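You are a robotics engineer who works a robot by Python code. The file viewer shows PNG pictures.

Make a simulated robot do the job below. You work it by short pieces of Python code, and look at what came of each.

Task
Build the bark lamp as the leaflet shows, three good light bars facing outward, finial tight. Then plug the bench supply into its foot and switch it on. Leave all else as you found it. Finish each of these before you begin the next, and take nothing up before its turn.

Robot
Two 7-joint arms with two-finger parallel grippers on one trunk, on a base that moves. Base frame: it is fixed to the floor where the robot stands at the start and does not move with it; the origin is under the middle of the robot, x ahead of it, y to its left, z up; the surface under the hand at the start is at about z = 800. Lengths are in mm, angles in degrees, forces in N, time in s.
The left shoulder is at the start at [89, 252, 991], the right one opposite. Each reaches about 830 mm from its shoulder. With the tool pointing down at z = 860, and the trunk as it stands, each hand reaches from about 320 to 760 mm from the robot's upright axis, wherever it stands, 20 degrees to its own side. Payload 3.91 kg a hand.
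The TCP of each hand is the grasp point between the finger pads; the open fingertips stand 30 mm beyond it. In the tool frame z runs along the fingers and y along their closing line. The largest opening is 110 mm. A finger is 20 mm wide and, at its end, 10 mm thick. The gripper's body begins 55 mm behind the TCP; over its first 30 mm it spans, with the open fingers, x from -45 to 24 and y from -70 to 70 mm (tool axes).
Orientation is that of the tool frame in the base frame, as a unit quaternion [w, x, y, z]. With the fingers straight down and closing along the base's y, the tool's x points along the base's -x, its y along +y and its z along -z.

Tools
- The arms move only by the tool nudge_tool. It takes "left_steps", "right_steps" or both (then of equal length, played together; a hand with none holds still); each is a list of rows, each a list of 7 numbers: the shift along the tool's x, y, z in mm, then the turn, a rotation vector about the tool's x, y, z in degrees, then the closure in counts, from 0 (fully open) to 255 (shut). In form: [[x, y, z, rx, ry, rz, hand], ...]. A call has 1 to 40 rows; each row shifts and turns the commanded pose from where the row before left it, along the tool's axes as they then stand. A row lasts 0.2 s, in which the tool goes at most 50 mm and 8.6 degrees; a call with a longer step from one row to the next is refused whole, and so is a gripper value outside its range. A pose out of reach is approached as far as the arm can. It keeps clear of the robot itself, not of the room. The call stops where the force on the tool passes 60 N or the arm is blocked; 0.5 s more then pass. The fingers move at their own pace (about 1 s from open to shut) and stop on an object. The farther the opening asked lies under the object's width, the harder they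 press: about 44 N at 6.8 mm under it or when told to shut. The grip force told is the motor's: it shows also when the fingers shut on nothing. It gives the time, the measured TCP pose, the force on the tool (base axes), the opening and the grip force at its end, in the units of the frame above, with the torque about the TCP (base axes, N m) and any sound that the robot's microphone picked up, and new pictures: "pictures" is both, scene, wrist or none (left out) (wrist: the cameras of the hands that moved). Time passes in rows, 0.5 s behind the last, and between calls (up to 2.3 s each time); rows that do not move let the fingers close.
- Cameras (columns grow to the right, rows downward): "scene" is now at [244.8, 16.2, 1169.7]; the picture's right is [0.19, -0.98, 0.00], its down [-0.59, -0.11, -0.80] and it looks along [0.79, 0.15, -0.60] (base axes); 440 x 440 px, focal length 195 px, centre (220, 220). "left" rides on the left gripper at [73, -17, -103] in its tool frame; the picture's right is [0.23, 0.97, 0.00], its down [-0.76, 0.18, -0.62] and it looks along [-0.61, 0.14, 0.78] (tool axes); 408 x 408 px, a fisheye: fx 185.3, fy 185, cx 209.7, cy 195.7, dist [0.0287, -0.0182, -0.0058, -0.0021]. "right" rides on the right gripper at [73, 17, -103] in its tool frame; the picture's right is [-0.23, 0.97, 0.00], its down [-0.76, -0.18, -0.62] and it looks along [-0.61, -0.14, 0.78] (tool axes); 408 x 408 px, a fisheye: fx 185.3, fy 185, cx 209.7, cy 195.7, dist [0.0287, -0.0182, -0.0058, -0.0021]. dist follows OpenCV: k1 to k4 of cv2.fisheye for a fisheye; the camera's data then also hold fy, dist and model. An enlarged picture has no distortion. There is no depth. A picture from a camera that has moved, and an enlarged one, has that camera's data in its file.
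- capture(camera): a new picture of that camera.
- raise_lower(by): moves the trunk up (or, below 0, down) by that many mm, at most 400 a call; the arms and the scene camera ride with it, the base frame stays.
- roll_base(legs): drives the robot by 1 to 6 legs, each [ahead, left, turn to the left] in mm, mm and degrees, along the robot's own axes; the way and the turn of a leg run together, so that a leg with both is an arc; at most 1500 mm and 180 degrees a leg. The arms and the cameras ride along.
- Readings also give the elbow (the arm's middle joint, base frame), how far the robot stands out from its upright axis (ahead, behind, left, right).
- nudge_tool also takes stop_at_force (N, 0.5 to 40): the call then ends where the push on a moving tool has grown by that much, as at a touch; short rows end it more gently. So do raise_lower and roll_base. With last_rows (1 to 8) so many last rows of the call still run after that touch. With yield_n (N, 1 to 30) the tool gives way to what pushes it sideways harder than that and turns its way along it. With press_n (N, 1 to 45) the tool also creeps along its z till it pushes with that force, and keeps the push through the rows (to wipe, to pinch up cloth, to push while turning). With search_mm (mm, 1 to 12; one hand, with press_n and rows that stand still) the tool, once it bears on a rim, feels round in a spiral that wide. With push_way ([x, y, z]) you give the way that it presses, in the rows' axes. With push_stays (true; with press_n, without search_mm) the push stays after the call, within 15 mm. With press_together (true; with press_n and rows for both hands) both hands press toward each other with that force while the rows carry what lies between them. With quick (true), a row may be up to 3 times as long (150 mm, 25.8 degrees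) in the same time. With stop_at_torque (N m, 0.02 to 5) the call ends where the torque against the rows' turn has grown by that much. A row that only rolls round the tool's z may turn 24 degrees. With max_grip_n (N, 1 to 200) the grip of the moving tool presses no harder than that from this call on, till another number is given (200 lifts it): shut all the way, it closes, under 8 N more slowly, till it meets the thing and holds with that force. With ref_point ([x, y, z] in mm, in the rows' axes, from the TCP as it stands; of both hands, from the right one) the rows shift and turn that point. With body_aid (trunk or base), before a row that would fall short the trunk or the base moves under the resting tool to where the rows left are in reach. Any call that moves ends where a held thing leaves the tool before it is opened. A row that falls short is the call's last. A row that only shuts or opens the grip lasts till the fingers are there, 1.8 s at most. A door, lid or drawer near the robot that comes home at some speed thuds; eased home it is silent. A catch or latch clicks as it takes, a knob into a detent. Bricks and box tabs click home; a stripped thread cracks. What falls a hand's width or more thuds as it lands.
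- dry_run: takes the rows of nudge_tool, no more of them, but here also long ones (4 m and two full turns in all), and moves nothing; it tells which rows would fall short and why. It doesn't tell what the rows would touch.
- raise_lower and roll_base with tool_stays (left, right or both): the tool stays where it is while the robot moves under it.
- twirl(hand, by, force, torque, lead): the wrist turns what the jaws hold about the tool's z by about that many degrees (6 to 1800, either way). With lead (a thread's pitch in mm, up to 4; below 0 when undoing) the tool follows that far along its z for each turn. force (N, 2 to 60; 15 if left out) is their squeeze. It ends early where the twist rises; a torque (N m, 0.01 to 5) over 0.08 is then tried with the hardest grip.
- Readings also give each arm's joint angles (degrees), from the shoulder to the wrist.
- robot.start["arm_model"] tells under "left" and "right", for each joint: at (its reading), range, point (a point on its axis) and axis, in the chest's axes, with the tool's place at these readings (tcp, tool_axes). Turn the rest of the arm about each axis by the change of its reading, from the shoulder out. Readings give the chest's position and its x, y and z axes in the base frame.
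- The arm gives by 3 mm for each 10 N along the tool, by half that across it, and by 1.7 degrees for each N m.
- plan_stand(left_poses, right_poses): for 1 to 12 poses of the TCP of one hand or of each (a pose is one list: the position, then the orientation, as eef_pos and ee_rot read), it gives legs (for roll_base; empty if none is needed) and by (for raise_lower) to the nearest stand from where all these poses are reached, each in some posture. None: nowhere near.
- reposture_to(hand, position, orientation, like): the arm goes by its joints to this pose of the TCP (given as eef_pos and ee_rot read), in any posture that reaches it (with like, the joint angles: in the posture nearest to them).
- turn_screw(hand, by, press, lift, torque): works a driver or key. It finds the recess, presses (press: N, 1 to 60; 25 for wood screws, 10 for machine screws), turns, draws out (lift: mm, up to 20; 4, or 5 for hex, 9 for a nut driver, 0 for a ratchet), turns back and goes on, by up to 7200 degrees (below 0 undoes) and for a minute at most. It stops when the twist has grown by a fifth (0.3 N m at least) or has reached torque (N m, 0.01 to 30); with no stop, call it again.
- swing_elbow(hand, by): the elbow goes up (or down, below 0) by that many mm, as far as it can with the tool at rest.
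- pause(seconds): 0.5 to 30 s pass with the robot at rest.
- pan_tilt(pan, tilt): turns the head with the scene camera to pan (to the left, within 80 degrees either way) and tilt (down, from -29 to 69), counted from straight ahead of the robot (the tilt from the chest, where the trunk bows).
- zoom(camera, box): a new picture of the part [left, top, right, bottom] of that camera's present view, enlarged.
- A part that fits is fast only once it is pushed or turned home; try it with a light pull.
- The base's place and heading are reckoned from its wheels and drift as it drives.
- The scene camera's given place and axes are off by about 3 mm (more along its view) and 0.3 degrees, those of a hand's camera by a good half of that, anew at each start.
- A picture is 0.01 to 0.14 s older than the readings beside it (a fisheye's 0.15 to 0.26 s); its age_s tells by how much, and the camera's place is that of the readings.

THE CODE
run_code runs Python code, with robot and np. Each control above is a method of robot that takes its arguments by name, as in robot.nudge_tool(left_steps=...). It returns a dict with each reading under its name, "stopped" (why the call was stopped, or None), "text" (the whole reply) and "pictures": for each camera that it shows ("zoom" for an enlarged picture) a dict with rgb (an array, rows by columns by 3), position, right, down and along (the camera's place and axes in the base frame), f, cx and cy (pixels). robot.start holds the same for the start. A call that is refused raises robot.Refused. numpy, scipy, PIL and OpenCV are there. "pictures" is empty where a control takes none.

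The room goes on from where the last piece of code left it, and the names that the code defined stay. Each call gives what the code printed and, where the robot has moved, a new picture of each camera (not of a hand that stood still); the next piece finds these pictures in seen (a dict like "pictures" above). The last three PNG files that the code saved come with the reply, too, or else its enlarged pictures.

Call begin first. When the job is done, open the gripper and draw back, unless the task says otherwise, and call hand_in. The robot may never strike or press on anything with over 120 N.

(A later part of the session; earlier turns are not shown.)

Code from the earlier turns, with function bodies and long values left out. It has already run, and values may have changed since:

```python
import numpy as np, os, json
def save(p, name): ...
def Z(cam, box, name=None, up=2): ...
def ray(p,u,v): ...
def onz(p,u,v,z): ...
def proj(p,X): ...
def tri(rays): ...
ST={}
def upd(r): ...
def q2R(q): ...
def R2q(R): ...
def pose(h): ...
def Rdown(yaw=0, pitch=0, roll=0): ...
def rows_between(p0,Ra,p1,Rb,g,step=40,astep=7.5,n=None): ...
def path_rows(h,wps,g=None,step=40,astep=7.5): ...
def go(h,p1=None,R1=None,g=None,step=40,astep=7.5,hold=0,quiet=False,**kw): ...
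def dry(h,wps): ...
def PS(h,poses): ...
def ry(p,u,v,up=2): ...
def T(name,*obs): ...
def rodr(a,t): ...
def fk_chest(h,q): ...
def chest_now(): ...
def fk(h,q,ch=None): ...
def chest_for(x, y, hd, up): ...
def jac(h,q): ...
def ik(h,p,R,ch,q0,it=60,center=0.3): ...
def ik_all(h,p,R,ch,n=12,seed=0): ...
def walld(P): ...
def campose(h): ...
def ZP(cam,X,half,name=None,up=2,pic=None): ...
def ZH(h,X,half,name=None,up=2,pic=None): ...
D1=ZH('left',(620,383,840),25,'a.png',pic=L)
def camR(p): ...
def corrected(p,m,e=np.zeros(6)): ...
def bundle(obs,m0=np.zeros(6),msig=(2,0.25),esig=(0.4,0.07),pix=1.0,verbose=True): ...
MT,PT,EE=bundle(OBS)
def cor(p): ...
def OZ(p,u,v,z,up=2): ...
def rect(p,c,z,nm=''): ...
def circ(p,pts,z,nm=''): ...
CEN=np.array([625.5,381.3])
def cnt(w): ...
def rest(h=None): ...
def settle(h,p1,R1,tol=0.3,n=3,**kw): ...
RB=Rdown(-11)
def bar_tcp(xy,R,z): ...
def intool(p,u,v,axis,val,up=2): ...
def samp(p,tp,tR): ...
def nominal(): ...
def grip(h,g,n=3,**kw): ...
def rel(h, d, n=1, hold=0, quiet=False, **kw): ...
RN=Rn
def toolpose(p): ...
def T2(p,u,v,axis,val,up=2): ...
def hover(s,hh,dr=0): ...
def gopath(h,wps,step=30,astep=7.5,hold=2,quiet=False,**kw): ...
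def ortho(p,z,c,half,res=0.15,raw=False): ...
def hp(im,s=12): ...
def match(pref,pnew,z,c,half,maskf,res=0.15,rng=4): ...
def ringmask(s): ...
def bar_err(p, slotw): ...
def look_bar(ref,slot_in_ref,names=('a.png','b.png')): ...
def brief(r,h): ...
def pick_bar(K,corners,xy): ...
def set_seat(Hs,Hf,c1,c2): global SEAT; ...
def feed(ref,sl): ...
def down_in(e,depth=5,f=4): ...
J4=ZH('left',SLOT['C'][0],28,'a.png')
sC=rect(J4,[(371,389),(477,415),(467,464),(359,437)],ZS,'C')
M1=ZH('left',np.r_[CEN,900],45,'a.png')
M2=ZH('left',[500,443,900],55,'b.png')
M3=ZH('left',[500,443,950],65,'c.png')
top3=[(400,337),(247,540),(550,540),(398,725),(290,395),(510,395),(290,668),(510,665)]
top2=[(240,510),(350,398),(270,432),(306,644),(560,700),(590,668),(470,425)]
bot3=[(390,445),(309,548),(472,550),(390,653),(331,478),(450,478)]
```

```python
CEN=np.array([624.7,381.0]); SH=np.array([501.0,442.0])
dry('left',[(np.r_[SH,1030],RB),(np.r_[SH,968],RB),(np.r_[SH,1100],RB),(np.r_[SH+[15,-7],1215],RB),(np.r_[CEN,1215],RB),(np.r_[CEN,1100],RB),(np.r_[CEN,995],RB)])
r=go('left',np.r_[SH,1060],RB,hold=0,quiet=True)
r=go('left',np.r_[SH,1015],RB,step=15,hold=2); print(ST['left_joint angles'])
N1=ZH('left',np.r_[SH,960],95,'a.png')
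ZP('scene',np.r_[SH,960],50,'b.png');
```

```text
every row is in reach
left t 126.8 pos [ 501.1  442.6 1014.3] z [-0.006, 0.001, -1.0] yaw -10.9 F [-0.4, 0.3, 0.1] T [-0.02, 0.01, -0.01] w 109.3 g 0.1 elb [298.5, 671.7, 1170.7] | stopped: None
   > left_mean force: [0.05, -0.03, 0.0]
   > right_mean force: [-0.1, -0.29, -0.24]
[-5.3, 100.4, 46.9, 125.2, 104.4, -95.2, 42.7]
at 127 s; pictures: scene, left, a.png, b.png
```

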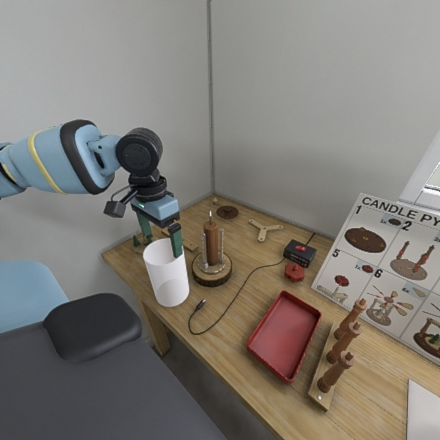

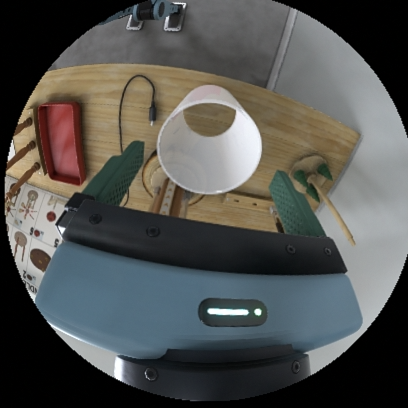

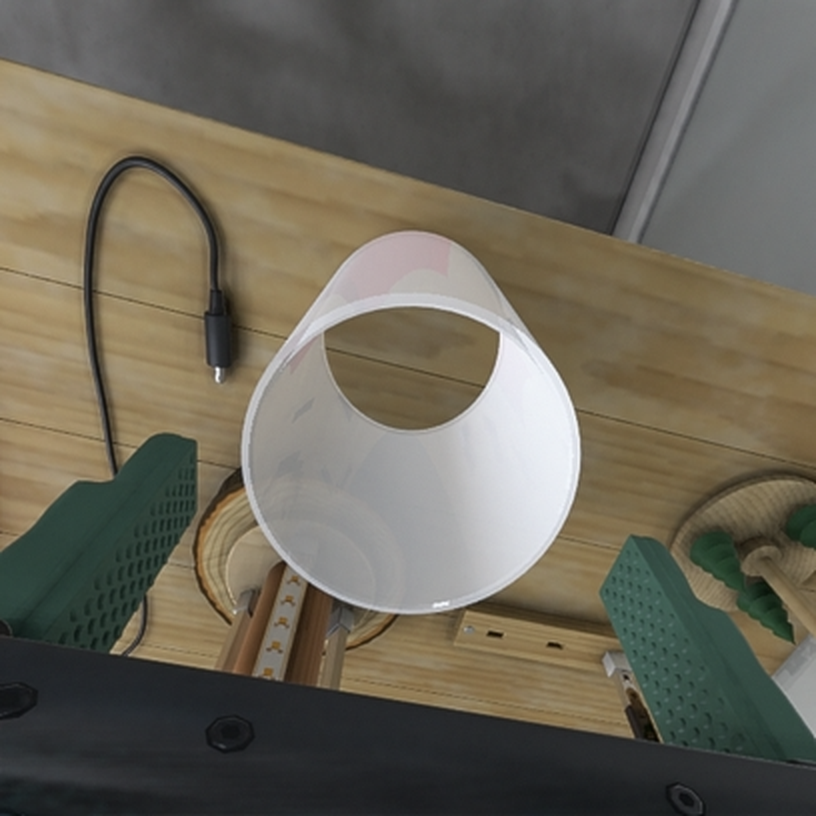

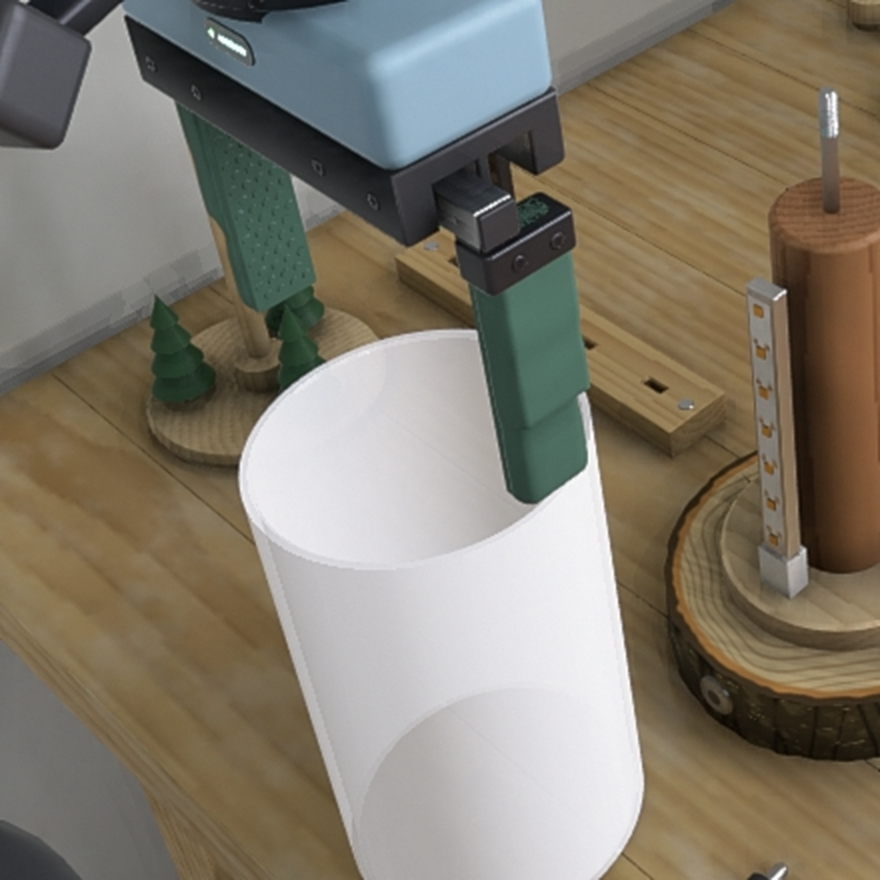

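```python
c,rr=circ(N1,[(241,455),(410,293),(581,455),(420,613),(290,345),(535,345),(290,567),(535,567)],971,'top')
circ(N1,[(325,345),(499,345),(412,429),(350,400),(478,398)],803.5,'bot')
print(toolpose(N1)[0])
for u,v in [(632,535),(600,592)]: print(T2(N1,u,v,1,55.6),T2(N1,u,v,2,30))
for u,v in [(196,440),(196,512)]: print(T2(N1,u,v,1,-55.6),T2(N1,u,v,2,30))
```

```text
top [498.66 440.96] r 46.77 res [ 0.3  0.1 -0.1 -0.7 -0.4 -0.1  0.3  0.6]
bot [499.16 440.8 ] r 44.63 res [ 0.2 -0.3 -0.1 -0.2  0.3]
[ 501.07  442.64 1016.47]
[ 9.08 55.6  27.41] [ 7.88 57.04 30.  ]
[-10.26  55.6   28.02] [-11.46  56.69  30.  ]
[  9.41 -55.6   26.99] [  8.02 -56.48  30.  ]
[ -9.77 -55.6   26.84] [-11.7  -56.53  30.  ]
at 127 s; pictures: none, as the robot has not moved
```

```python
MT=MT.copy(); MT[:3]+=RN.inv().apply([0,0,3.0])
ZT=800.5; ZF=829.0; ZSP=840.8; ZROD=1030.3; ZSH=968.0
for u,v in [(632,535),(600,592),(196,440),(196,512)]: print(T2(N1,u,v,2,30))
tp,_=toolpose(N1); p,R=pose('left')
want=np.array([498.9,440.9,ZSH-3]); tgt=want+(p-tp)*0.5
r=go('left',tgt,RB,step=7,stop_at_force=4,hold=2)
assert r['stopped'] is None
r=grip('left',255,n=6,max_grip_n=15)
N2=ZH('left',np.r_[SH,900],95,'a.png')
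```

```text
[ 9.27 55.37 30.  ]
[-9.63 55.03 30.  ]
[  9.41 -55.6   30.  ]
[ -9.87 -55.65  30.  ]
left t 129.4 pos [497.4 438.6 965.4] z [-0.006, 0.001, -1.0] yaw -10.9 F [-0.1, -0.4, 0.4] T [0.03, -0.02, -0.01] w 109.3 g 0.1 elb [302.0, 673.7, 1160.0] | stopped: None
   > left_mean force: [0.4, -0.06, 0.28]
   > right_mean force: [-0.04, -0.23, 0.07]
left t 131.8 pos [497.3 438.9 965.4] z [0.006, -0.003, -1.0] yaw -10.9 F [0.7, -0.1, 0.7] T [0.04, -0.04, -0.02] w 95.7 g 12.8 elb [297.6, 674.5, 1158.8] | stopped: None
   > left_mean force: [0.07, 0.05, -0.09]
   > right_mean force: [0.06, 0.1, 0.01]
at 132 s; pictures: scene, left, a.png
```

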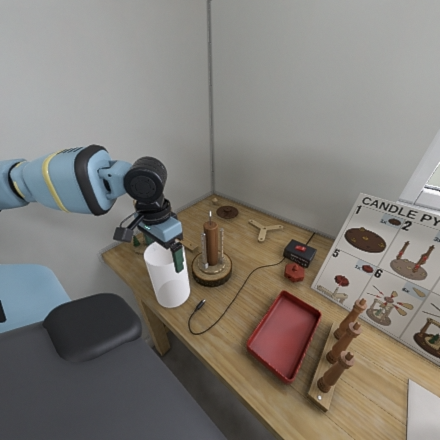

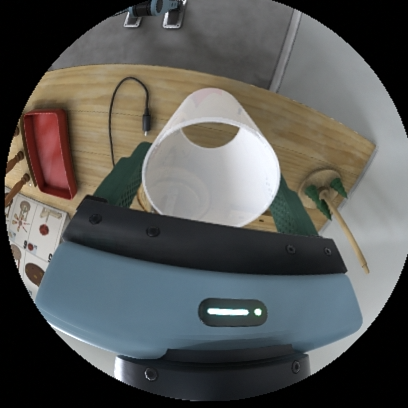

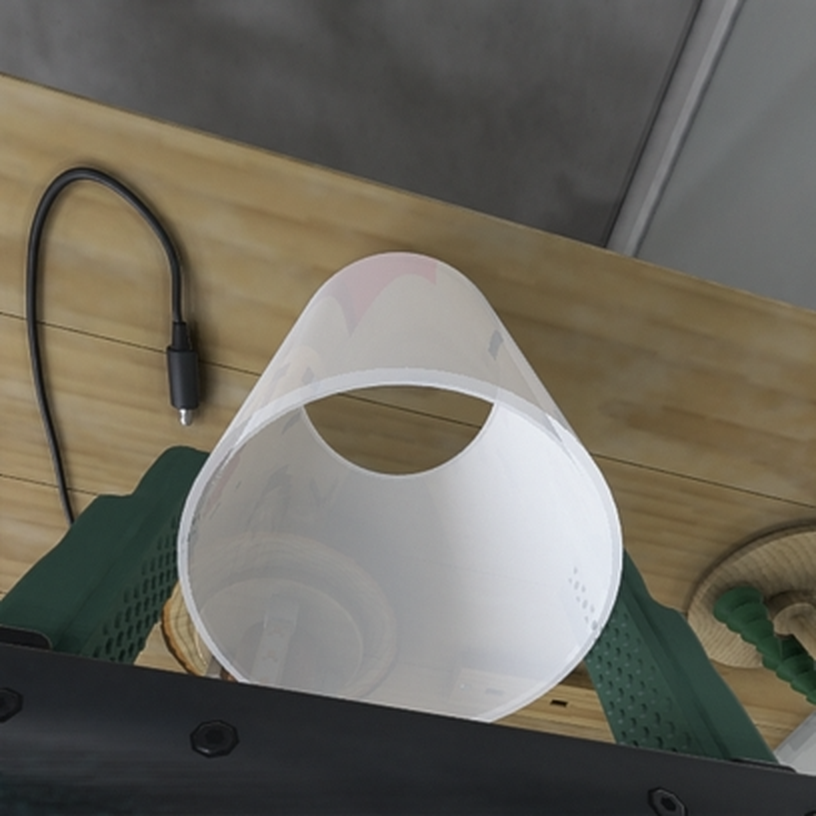

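```python
r=grip('left',255,n=3)
r=rel('left',[0,0,30],n=5,hold=3)
N3=ZH('left',pose('left')[0]-[0,0,165],45,'a.png')
N4=ZH('left',pose('left')[0]-[0,0,65],95,'b.png')
print(toolpose(N2)[0])
```

```text
left t 132.5 pos [497.3 438.9 965.4] z [0.006, -0.003, -1.0] yaw -10.9 F [0.8, 0.6, -0.1] T [0.06, 0.01, 0.0] w 95.7 g 12.3 elb [297.6, 674.5, 1158.8] | stopped: None
   > left_mean force: [0.08, -0.34, 0.24]
   > right_mean force: [-0.03, -0.25, -0.09]
left t 134.4 pos [499.3 440.6 994.6] z [0.002, -0.002, -1.0] yaw -10.8 F [0.0, -0.1, -2.8] T [0.0, -0.03, 0.01] w 95.7 g 12.4 elb [296.1, 674.9, 1160.9] | stopped: None
   > left_mean force: [-0.01, 0.02, -1.83]
   > right_mean force: [-0.56, 0.09, 0.23]
[498.08 439.68 964.66]
at 134 s; pictures: scene, left, a.png, b.png
```

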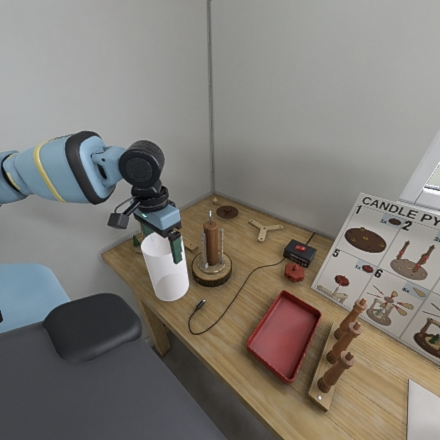

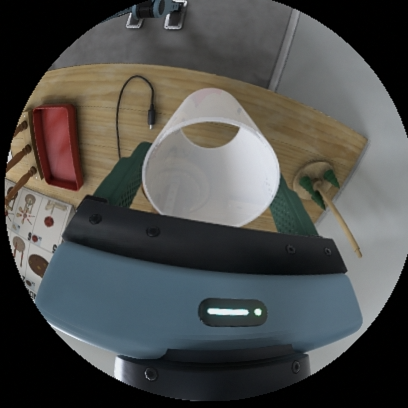

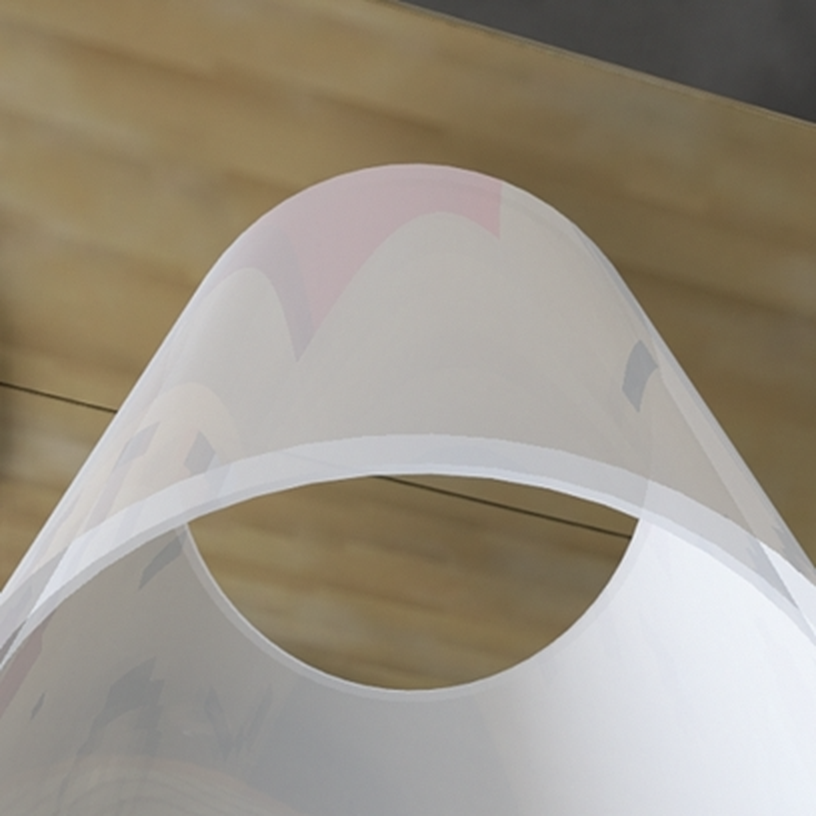

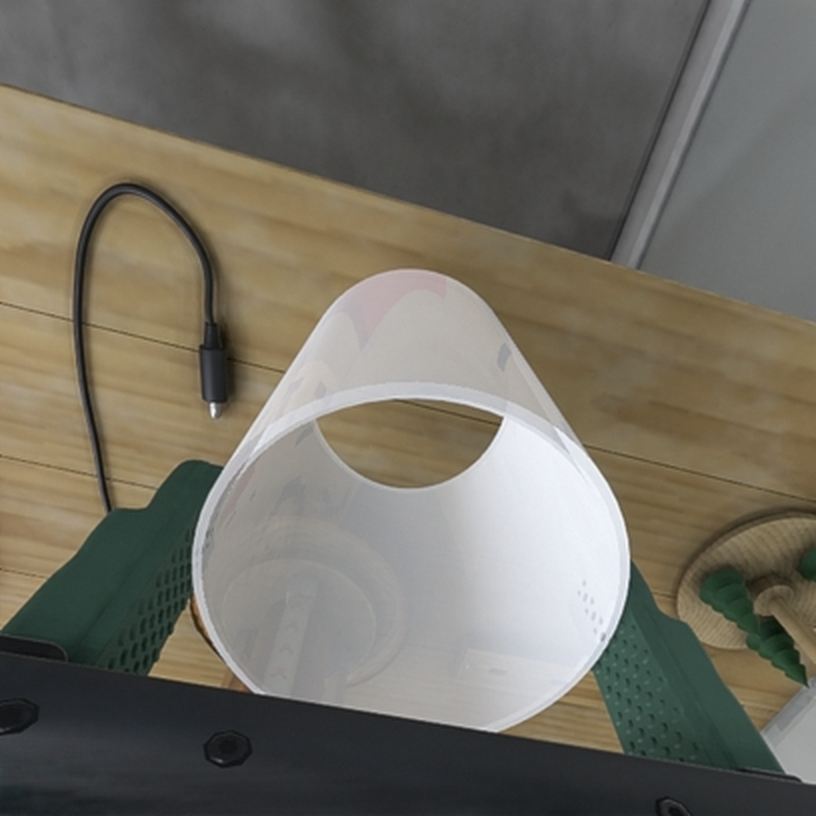

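```python
def circT(p,pts,z,nm=''):
    P=np.array([T2(p,u,v,2,z)[:2] for u,v in pts]); A=np.c_[2*P,np.ones(len(P))]
    s=np.linalg.lstsq(A,(P**2).sum(1),rcond=None)[0]; r=np.sqrt(s[2]+s[0]**2+s[1]**2)
    print(nm,s[:2],'r %.2f'%r,'res',(np.linalg.norm(P-s[:2],axis=1)-r).round(1)); return s[:2],r
cb,_=circT(N3,[(415,163),(300,196),(240,243),(530,196),(590,247),(415,702)],164.5,'bottom outer')
ci,_=circT(N3,[(415,690),(189,522),(639,520),(265,631),(560,637)],164.5,'bottom inner')
circT(N4,[(192,560),(631,560),(410,381),(500,732),(255,693),(260,436),(565,436)],-3,'top outer')
SHB=np.r_[(cb+ci)/2,164.5]
def shade_tcp(zb): return np.r_[CEN,zb]-RB.apply(SHB)
print(shade_tcp(ZF))
dry('left',[(np.r_[500,441,1120],RB),(np.r_[520,432,1218],RB),(shade_tcp(1054),RB),(shade_tcp(940),RB),(shade_tcp(820),RB)])
r=gopath('left',[(np.r_[500,441,1120],RB),(np.r_[520,432,1218],RB)],step=25,hold=1); print(ST['left_joint angles'])
```

```text
bottom outer [-0.07 -0.52] r 47.18 res [ 0.6 -0.  -0.3  0.1 -0.4  0.1]
bottom inner [ 0.06 -0.21] r 44.45 res [ 0.2  0.2 -0.1 -0.4  0.1]
top outer [ 2.03 -0.84] r 45.45 res [ 0.2  0.2  0.2 -0.1 -0.  -0.3 -0.2]
[624.76 381.36 993.5 ]
every row is in reach
left t 137.2 pos [ 520.7  432.4 1217.9] z [0.0, 0.004, -1.0] yaw -11.4 F [-0.3, -0.2, -2.1] T [-0.02, -0.01, 0.03] w 95.7 g 12.8 elb [305.4, 616.5, 1289.8] | stopped: None
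[10.2, 121.4, 49.6, 100.2, 126.0, -108.7, 34.4]
at 137 s; pictures: scene, left
```

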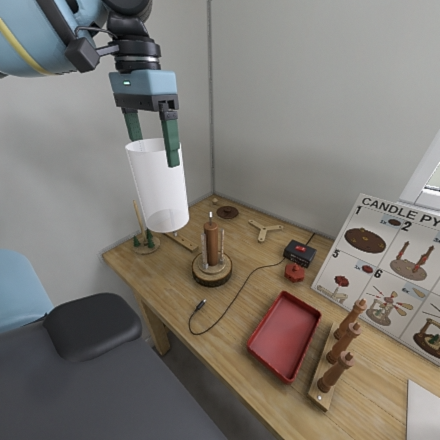

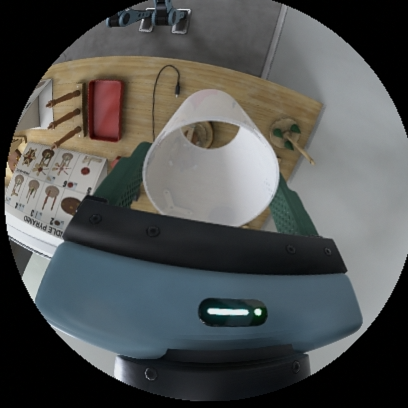

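```python
r=go('left',shade_tcp(1054),RB,step=20,hold=1)
r=go('left',shade_tcp(992),RB,step=8,hold=2,stop_at_force=3)
O1=ZH('left',np.r_[CEN,940],55,'a.png')
ZP('scene',np.r_[CEN,960],45,'b.png');
```

```text
left t 138.9 pos [ 624.1  381.5 1217.7] z [0.004, -0.004, -1.0] yaw -10.9 F [0.2, 0.6, -2.3] T [0.01, 0.01, 0.02] w 95.7 g 12.3 elb [370.7, 535.2, 1326.2] | stopped: None
left t 141.9 pos [ 624.   380.4 1156.6] z [-0.002, 0.004, -1.0] yaw -10.8 F [0.1, 0.1, -1.9] T [-0.02, -0.03, -0.03] w 95.7 g 13.2 elb [371.2, 552.0, 1306.2] | stopped: None
   > left_mean force: [0.3, 0.02, -1.66]
   > right_mean force: [-0.01, -0.19, 0.18]
at 142 s; pictures: scene, left, a.png, b.png
```

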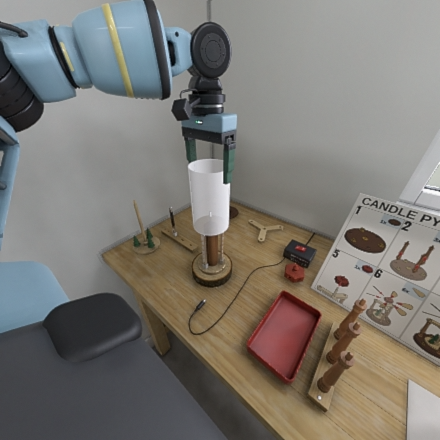

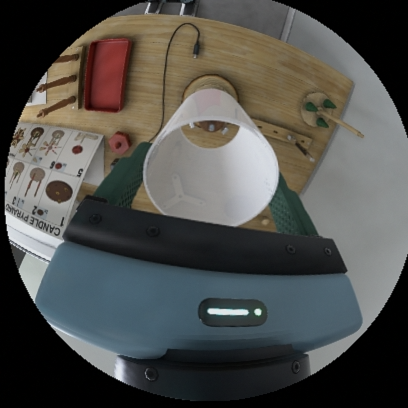

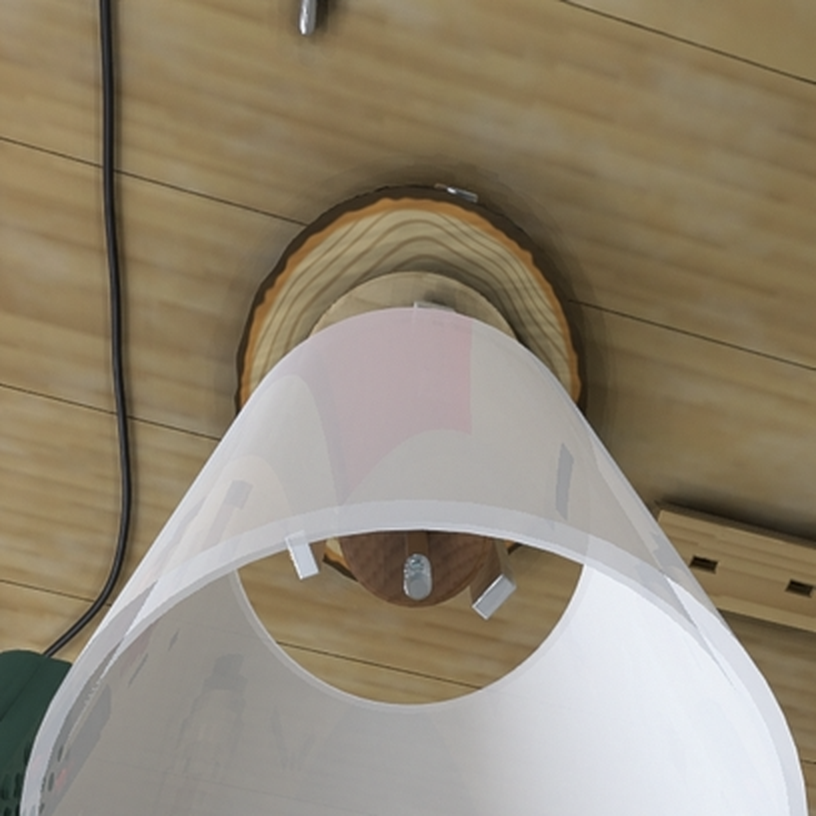

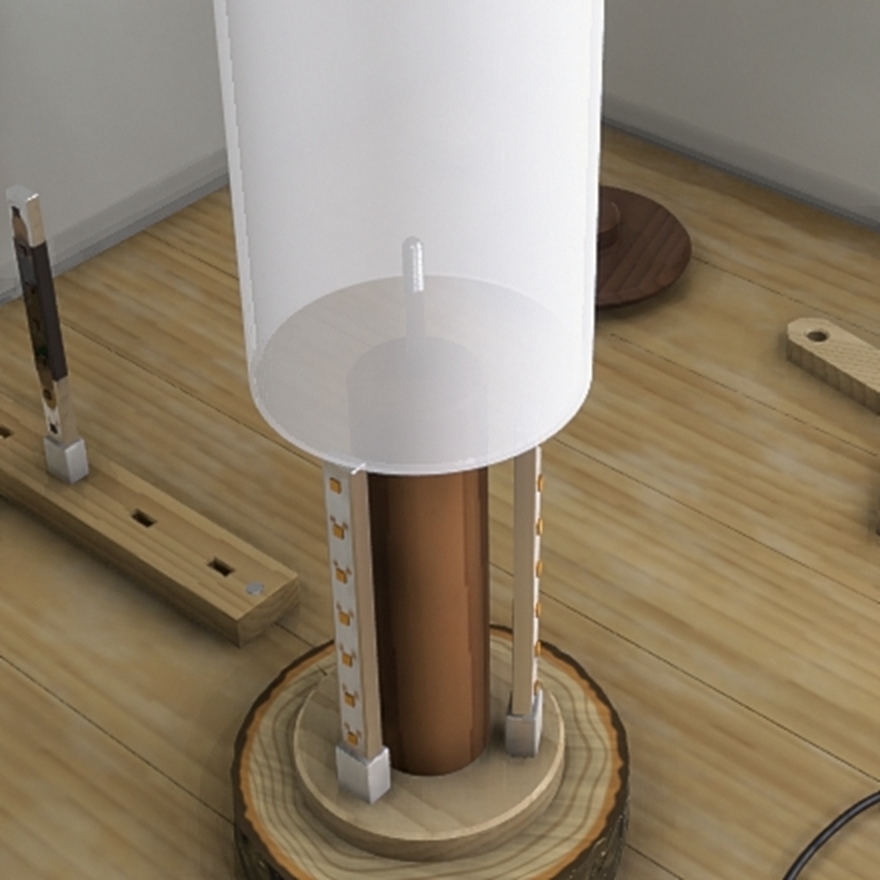

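```python
r=go('left',shade_tcp(847),RB,step=8,hold=2,stop_at_force=3)
def ringmask2(X,Y):
    r=np.hypot(X-CEN[0],Y-CEN[1]); a=np.angle(np.exp(1j*(np.arctan2(Y-CEN[1],X-CEN[0])-np.radians(182))))
    return (r>49.5)&(r<62)&(np.abs(a)<np.radians(50))
CD1=circ(D1,[(107,430),(420,117),(732,470),(180,660),(590,742),(200,202),(650,232)],840,'spigot in D1')[0]
def look_shade(nm='a.png'):
    J=ZH('left',np.r_[CEN+[-25,0],835],45,nm)
    d,sc,n=match(D1,J,ZF,CEN,65,ringmask2); tp,tR=toolpose(J)
    e=tp+tR.apply(SHB)-np.r_[CD1+d[:2],ZSP]; print('match',d,sc,n,'shade bottom - spigot top',e); return e,J
e,O2=look_shade()
ZP('scene',np.r_[CEN,840],28,'b.png');
```

```text
left t 148.2 pos [ 622.8  379.3 1011.7] z [0.0, 0.0, -1.0] yaw -11.1 F [0.1, 0.4, -1.0] T [-0.01, -0.01, -0.03] w 95.7 g 12.6 elb [390.4, 573.2, 1264.7] | stopped: None
   > left_mean force: [0.05, -0.09, -1.75]
   > right_mean force: [-0.2, -0.29, 0.11]
spigot in D1 [624.96 381.14] r 43.85 res [-0.1 -0.1 -0.1 -0.1  0.2  0.3  0. ]
match [ 2.3  -0.88  0.  ] 0.8275509476661682 39310 shade bottom - spigot top [-2.21 -2.17  7.65]
at 148 s; pictures: scene, left, a.png, b.png
```

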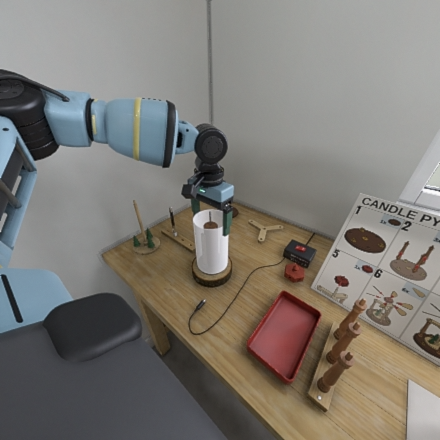

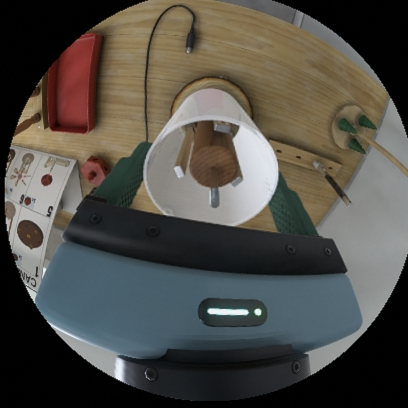

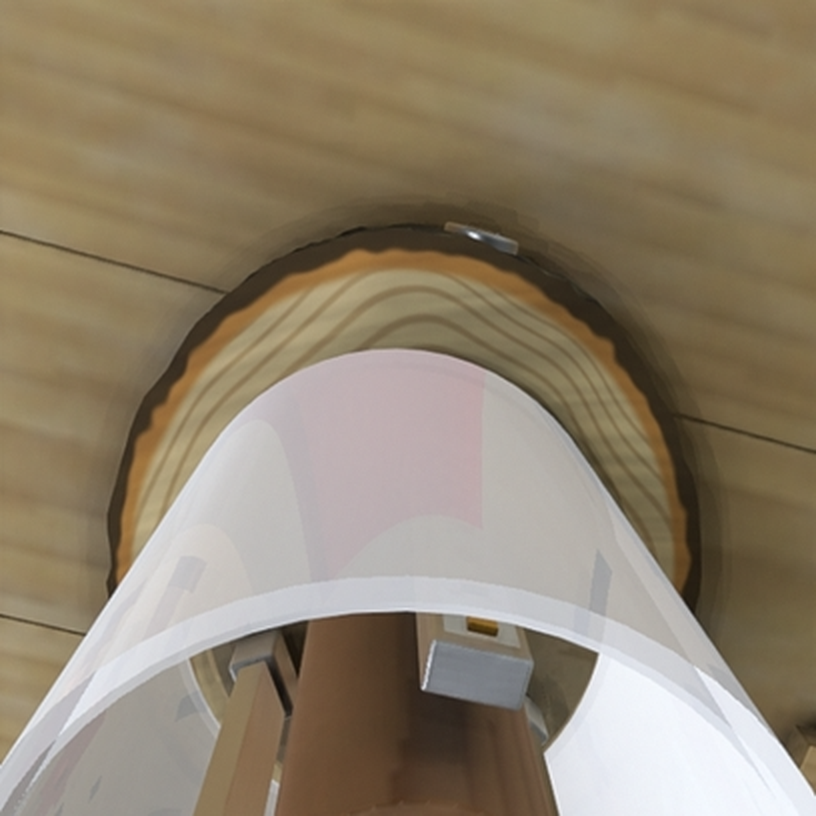

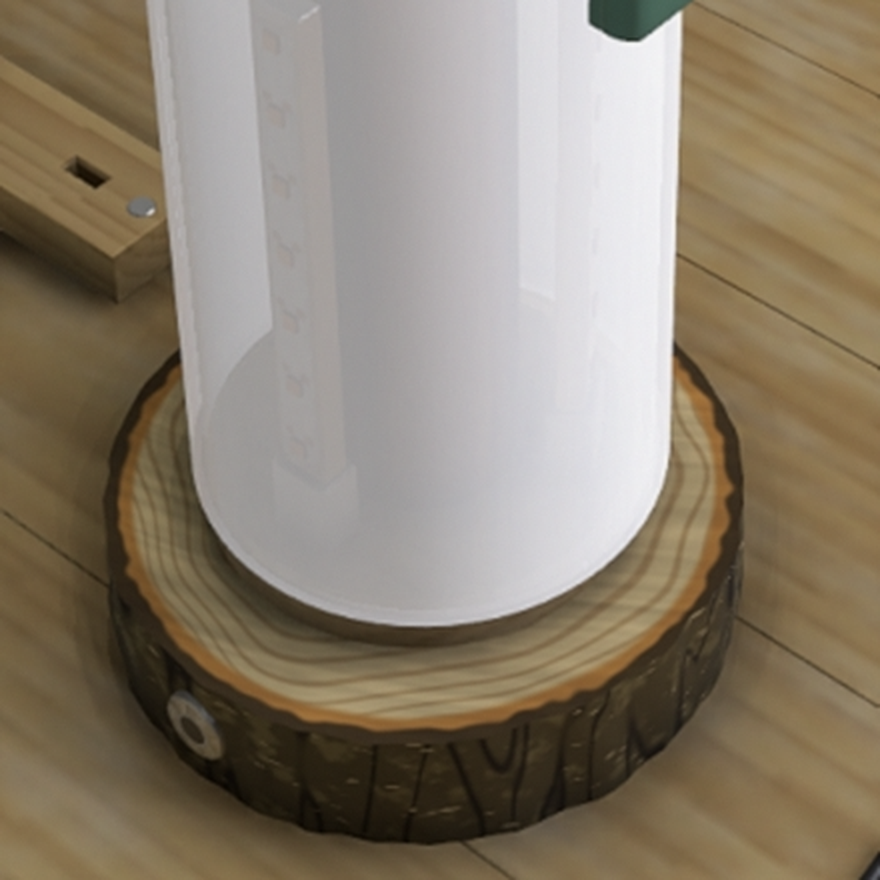

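```python
r=rel('left',[-e[0],-e[1],-3],n=2,hold=2)
e,O3=look_shade(None)
if np.hypot(e[0],e[1])<1.6:
    r=down_in(e,depth=16,f=4)
    e,O4=look_shade()
ZP('scene',np.r_[CEN,840],28,'b.png');
```

```text
left t 149.1 pos [ 626.6  381.3 1009.5] z [0.0, 0.0, -1.0] yaw -11.1 F [1.0, -0.2, -1.8] T [0.0, 0.02, 0.01] w 95.7 g 12.9 elb [392.2, 571.6, 1264.5] | stopped: None
   > left_mean force: [-0.19, -0.22, -1.58]
   > right_mean force: [0.19, -0.06, 0.01]
match [ 1.97 -0.4   0.  ] 0.8461037278175354 39310 shade bottom - spigot top [1.05 0.03 4.15]
left t 152.8 pos [626.3 381.4 998.3] z [0.002, -0.0, -1.0] yaw -11.1 F [-0.8, -0.5, -0.3] T [-0.01, -0.04, -0.01] w 95.7 g 12.8 elb [393.8, 570.6, 1261.4] | stopped: stopped in row 16 (left hand): the force on the tool changed by as much as was asked; the commanded pose now lies on the row's line, as far along as the tool got
match [ 0.84 -0.64  0.  ] 0.8491931557655334 39310 shade bottom - spigot top [ 0.5  -0.   -6.18]
at 153 s; pictures: scene, left, a.png, b.png
```

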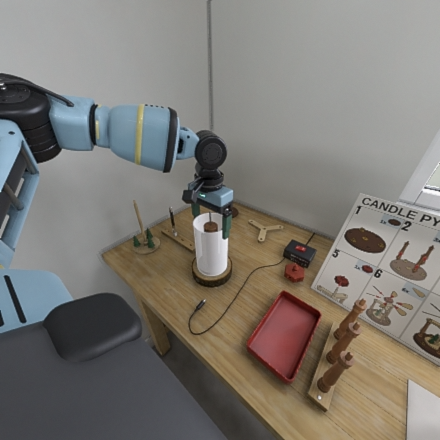

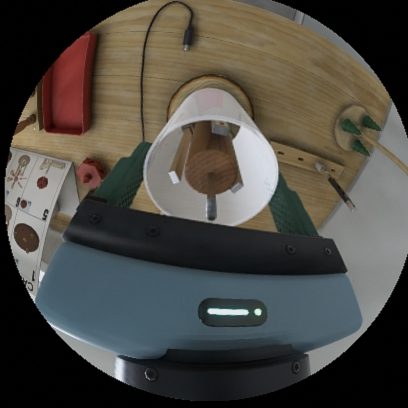

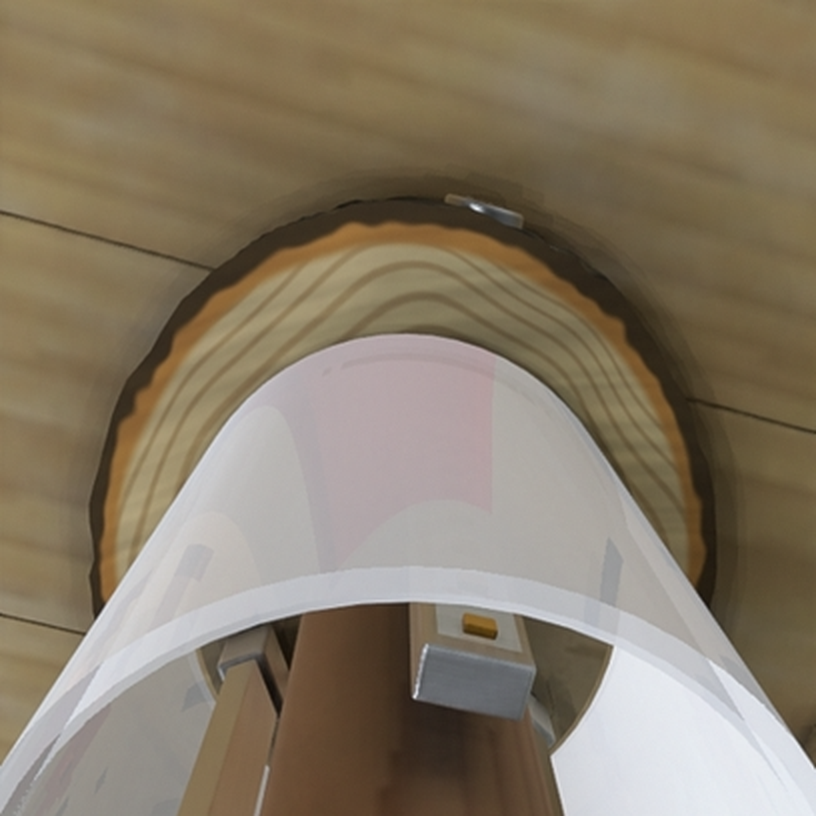

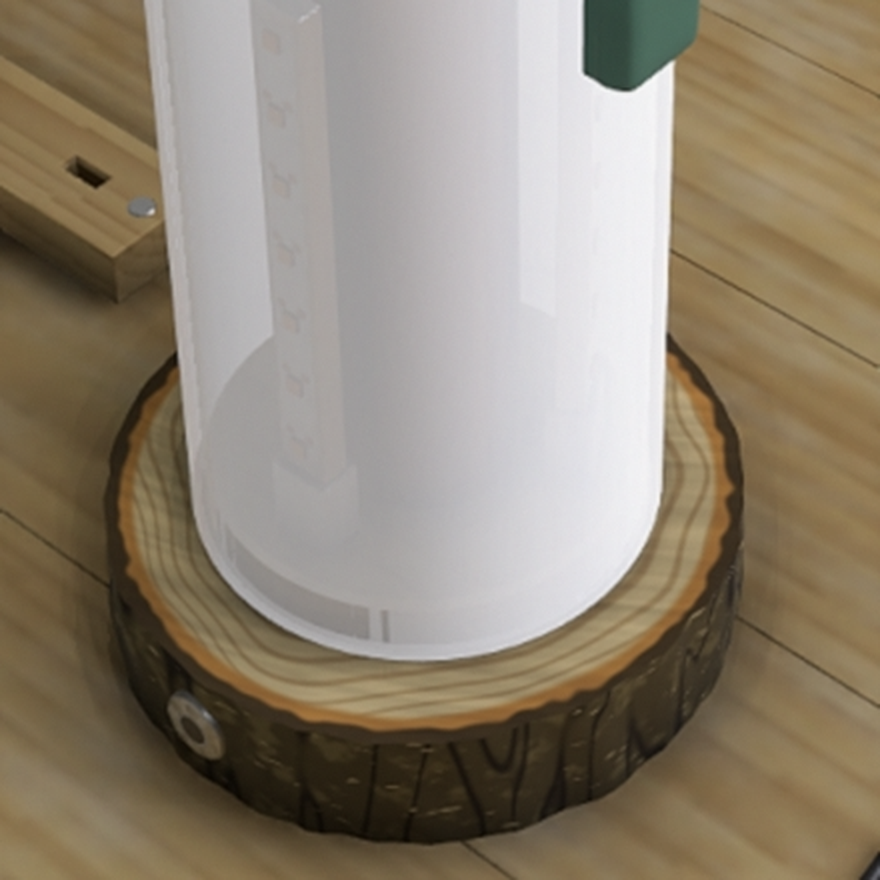

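```python
r=rel('left',[0,0,-8],n=8,stop_at_force=8)
e,O5=look_shade()
ZP('scene',np.r_[CEN,840],28,'b.png');
```

```text
left t 154.7 pos [625.7 381.7 994.6] z [0.002, -0.0, -1.0] yaw -11.3 F [-0.9, -1.1, 4.4] T [0.13, 0.01, -0.05] w 95.7 g 13.0 elb [396.0, 573.2, 1254.9] | stopped: None
match [ 1.37 -0.15  0.  ] 0.8529312014579773 39310 shade bottom - spigot top [  0.56   0.16 -10.57]
at 155 s; pictures: scene, left, a.png, b.png
```

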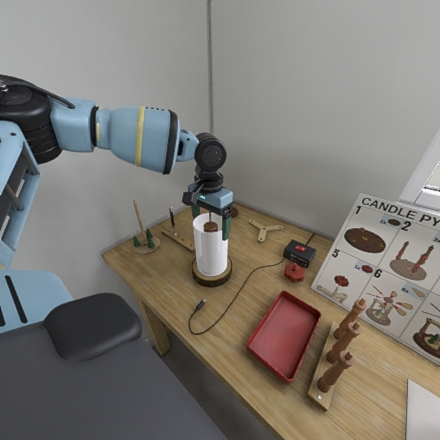

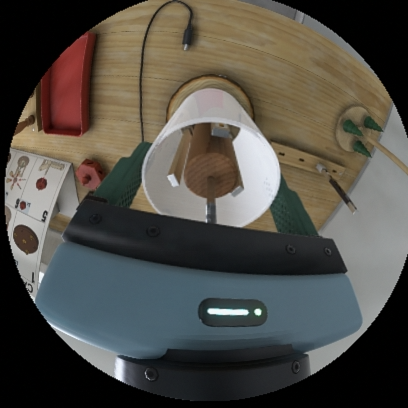

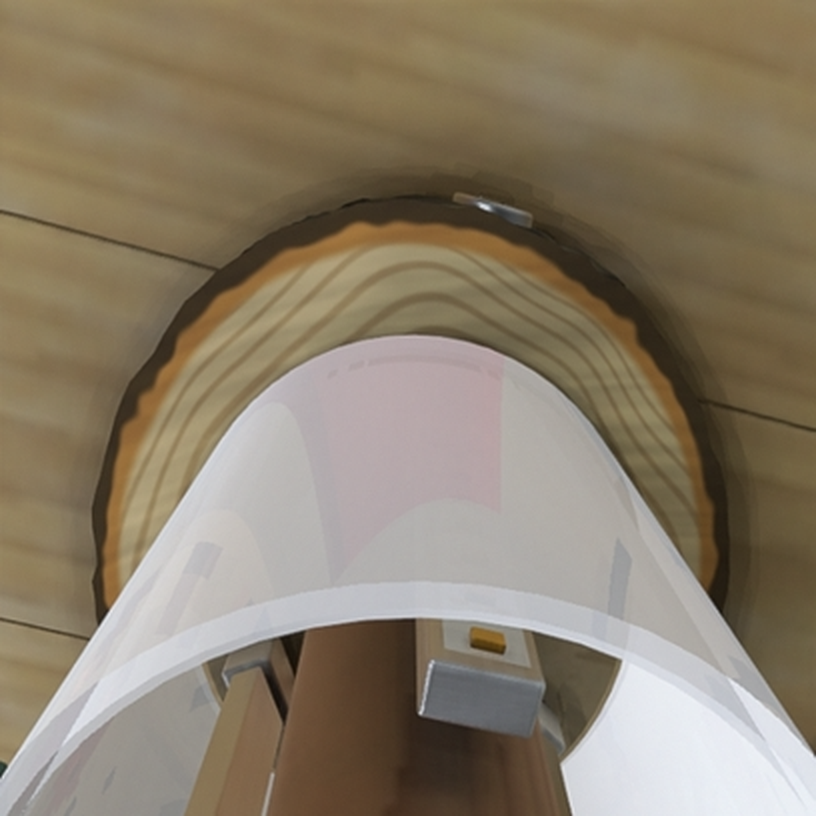

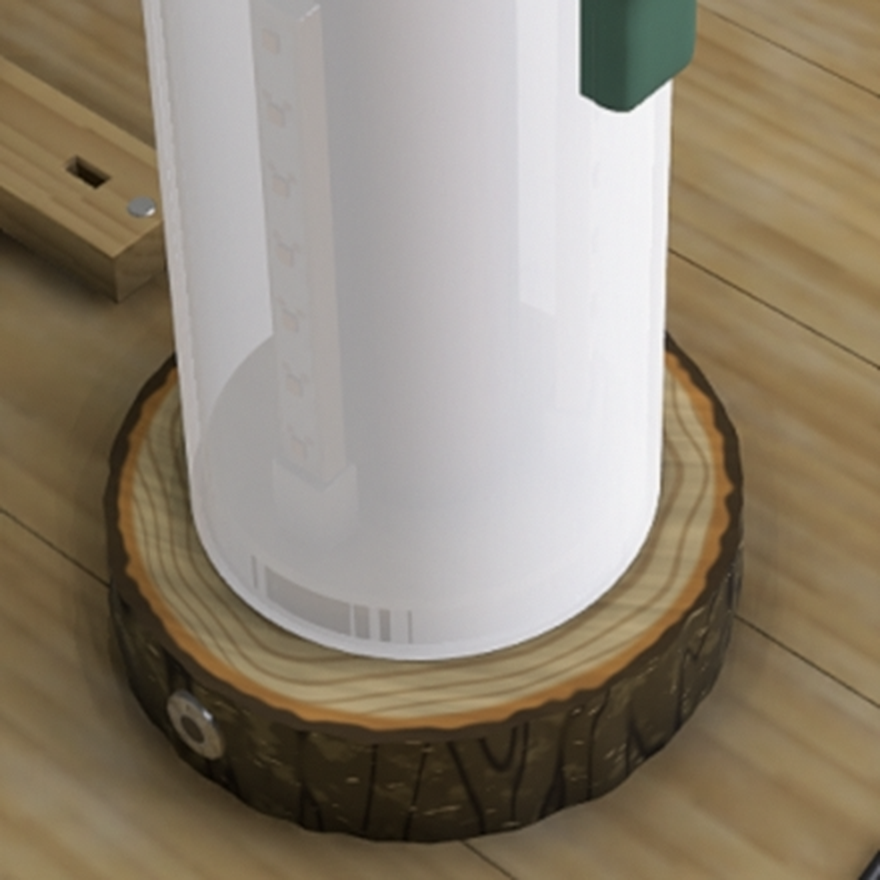

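```python
r=rel('left',[0,0,1.5],n=1,hold=1,quiet=True)
r=grip('left',0,n=4,max_grip_n=200)
r=rel('left',[0,0,110],n=8,hold=1,stop_at_force=5)
P1=ZH('left',np.r_[CEN,1000],55,'a.png')
r=go('left',[720,460,1100],Rdown(10,25),hold=3)
P2=ZH('left',[965,545,815],40,'b.png')
P3=ZP('scene',[965,545,815],22,'c.png')
```

```text
left t 156.8 pos [625.6 382.  994.1] z [0.0, 0.0, -1.0] yaw -11.4 F [0.3, -0.2, 0.4] T [0.0, -0.01, 0.0] w 109.9 g 0.1 elb [396.1, 574.9, 1259.9] | stopped: None
   > left_mean force: [0.03, 0.06, 0.08]
   > right_mean force: [0.13, 0.21, -0.02]
left t 161.7 pos [ 627.7  383.2 1101.7] z [0.002, -0.0, -1.0] yaw -11.4 F [-0.4, -0.4, 0.1] T [-0.02, -0.01, 0.01] w 109.9 g 0.0 elb [378.2, 561.5, 1291.7] | stopped: None
left t 163.3 pos [ 719.7  458.6 1099.5] z [0.413, 0.074, -0.908] yaw 10.1 F [-0.5, 0.1, 0.1] T [0.0, 0.01, -0.01] w 109.9 g 0.2 elb [366.5, 584.1, 1278.0] | stopped: None
   > left_mean force: [0.34, 0.1, 0.12]
   > right_mean force: [0.45, -0.12, 0.07]
at 163 s; pictures: scene, left, a.png, b.png, c.png
```

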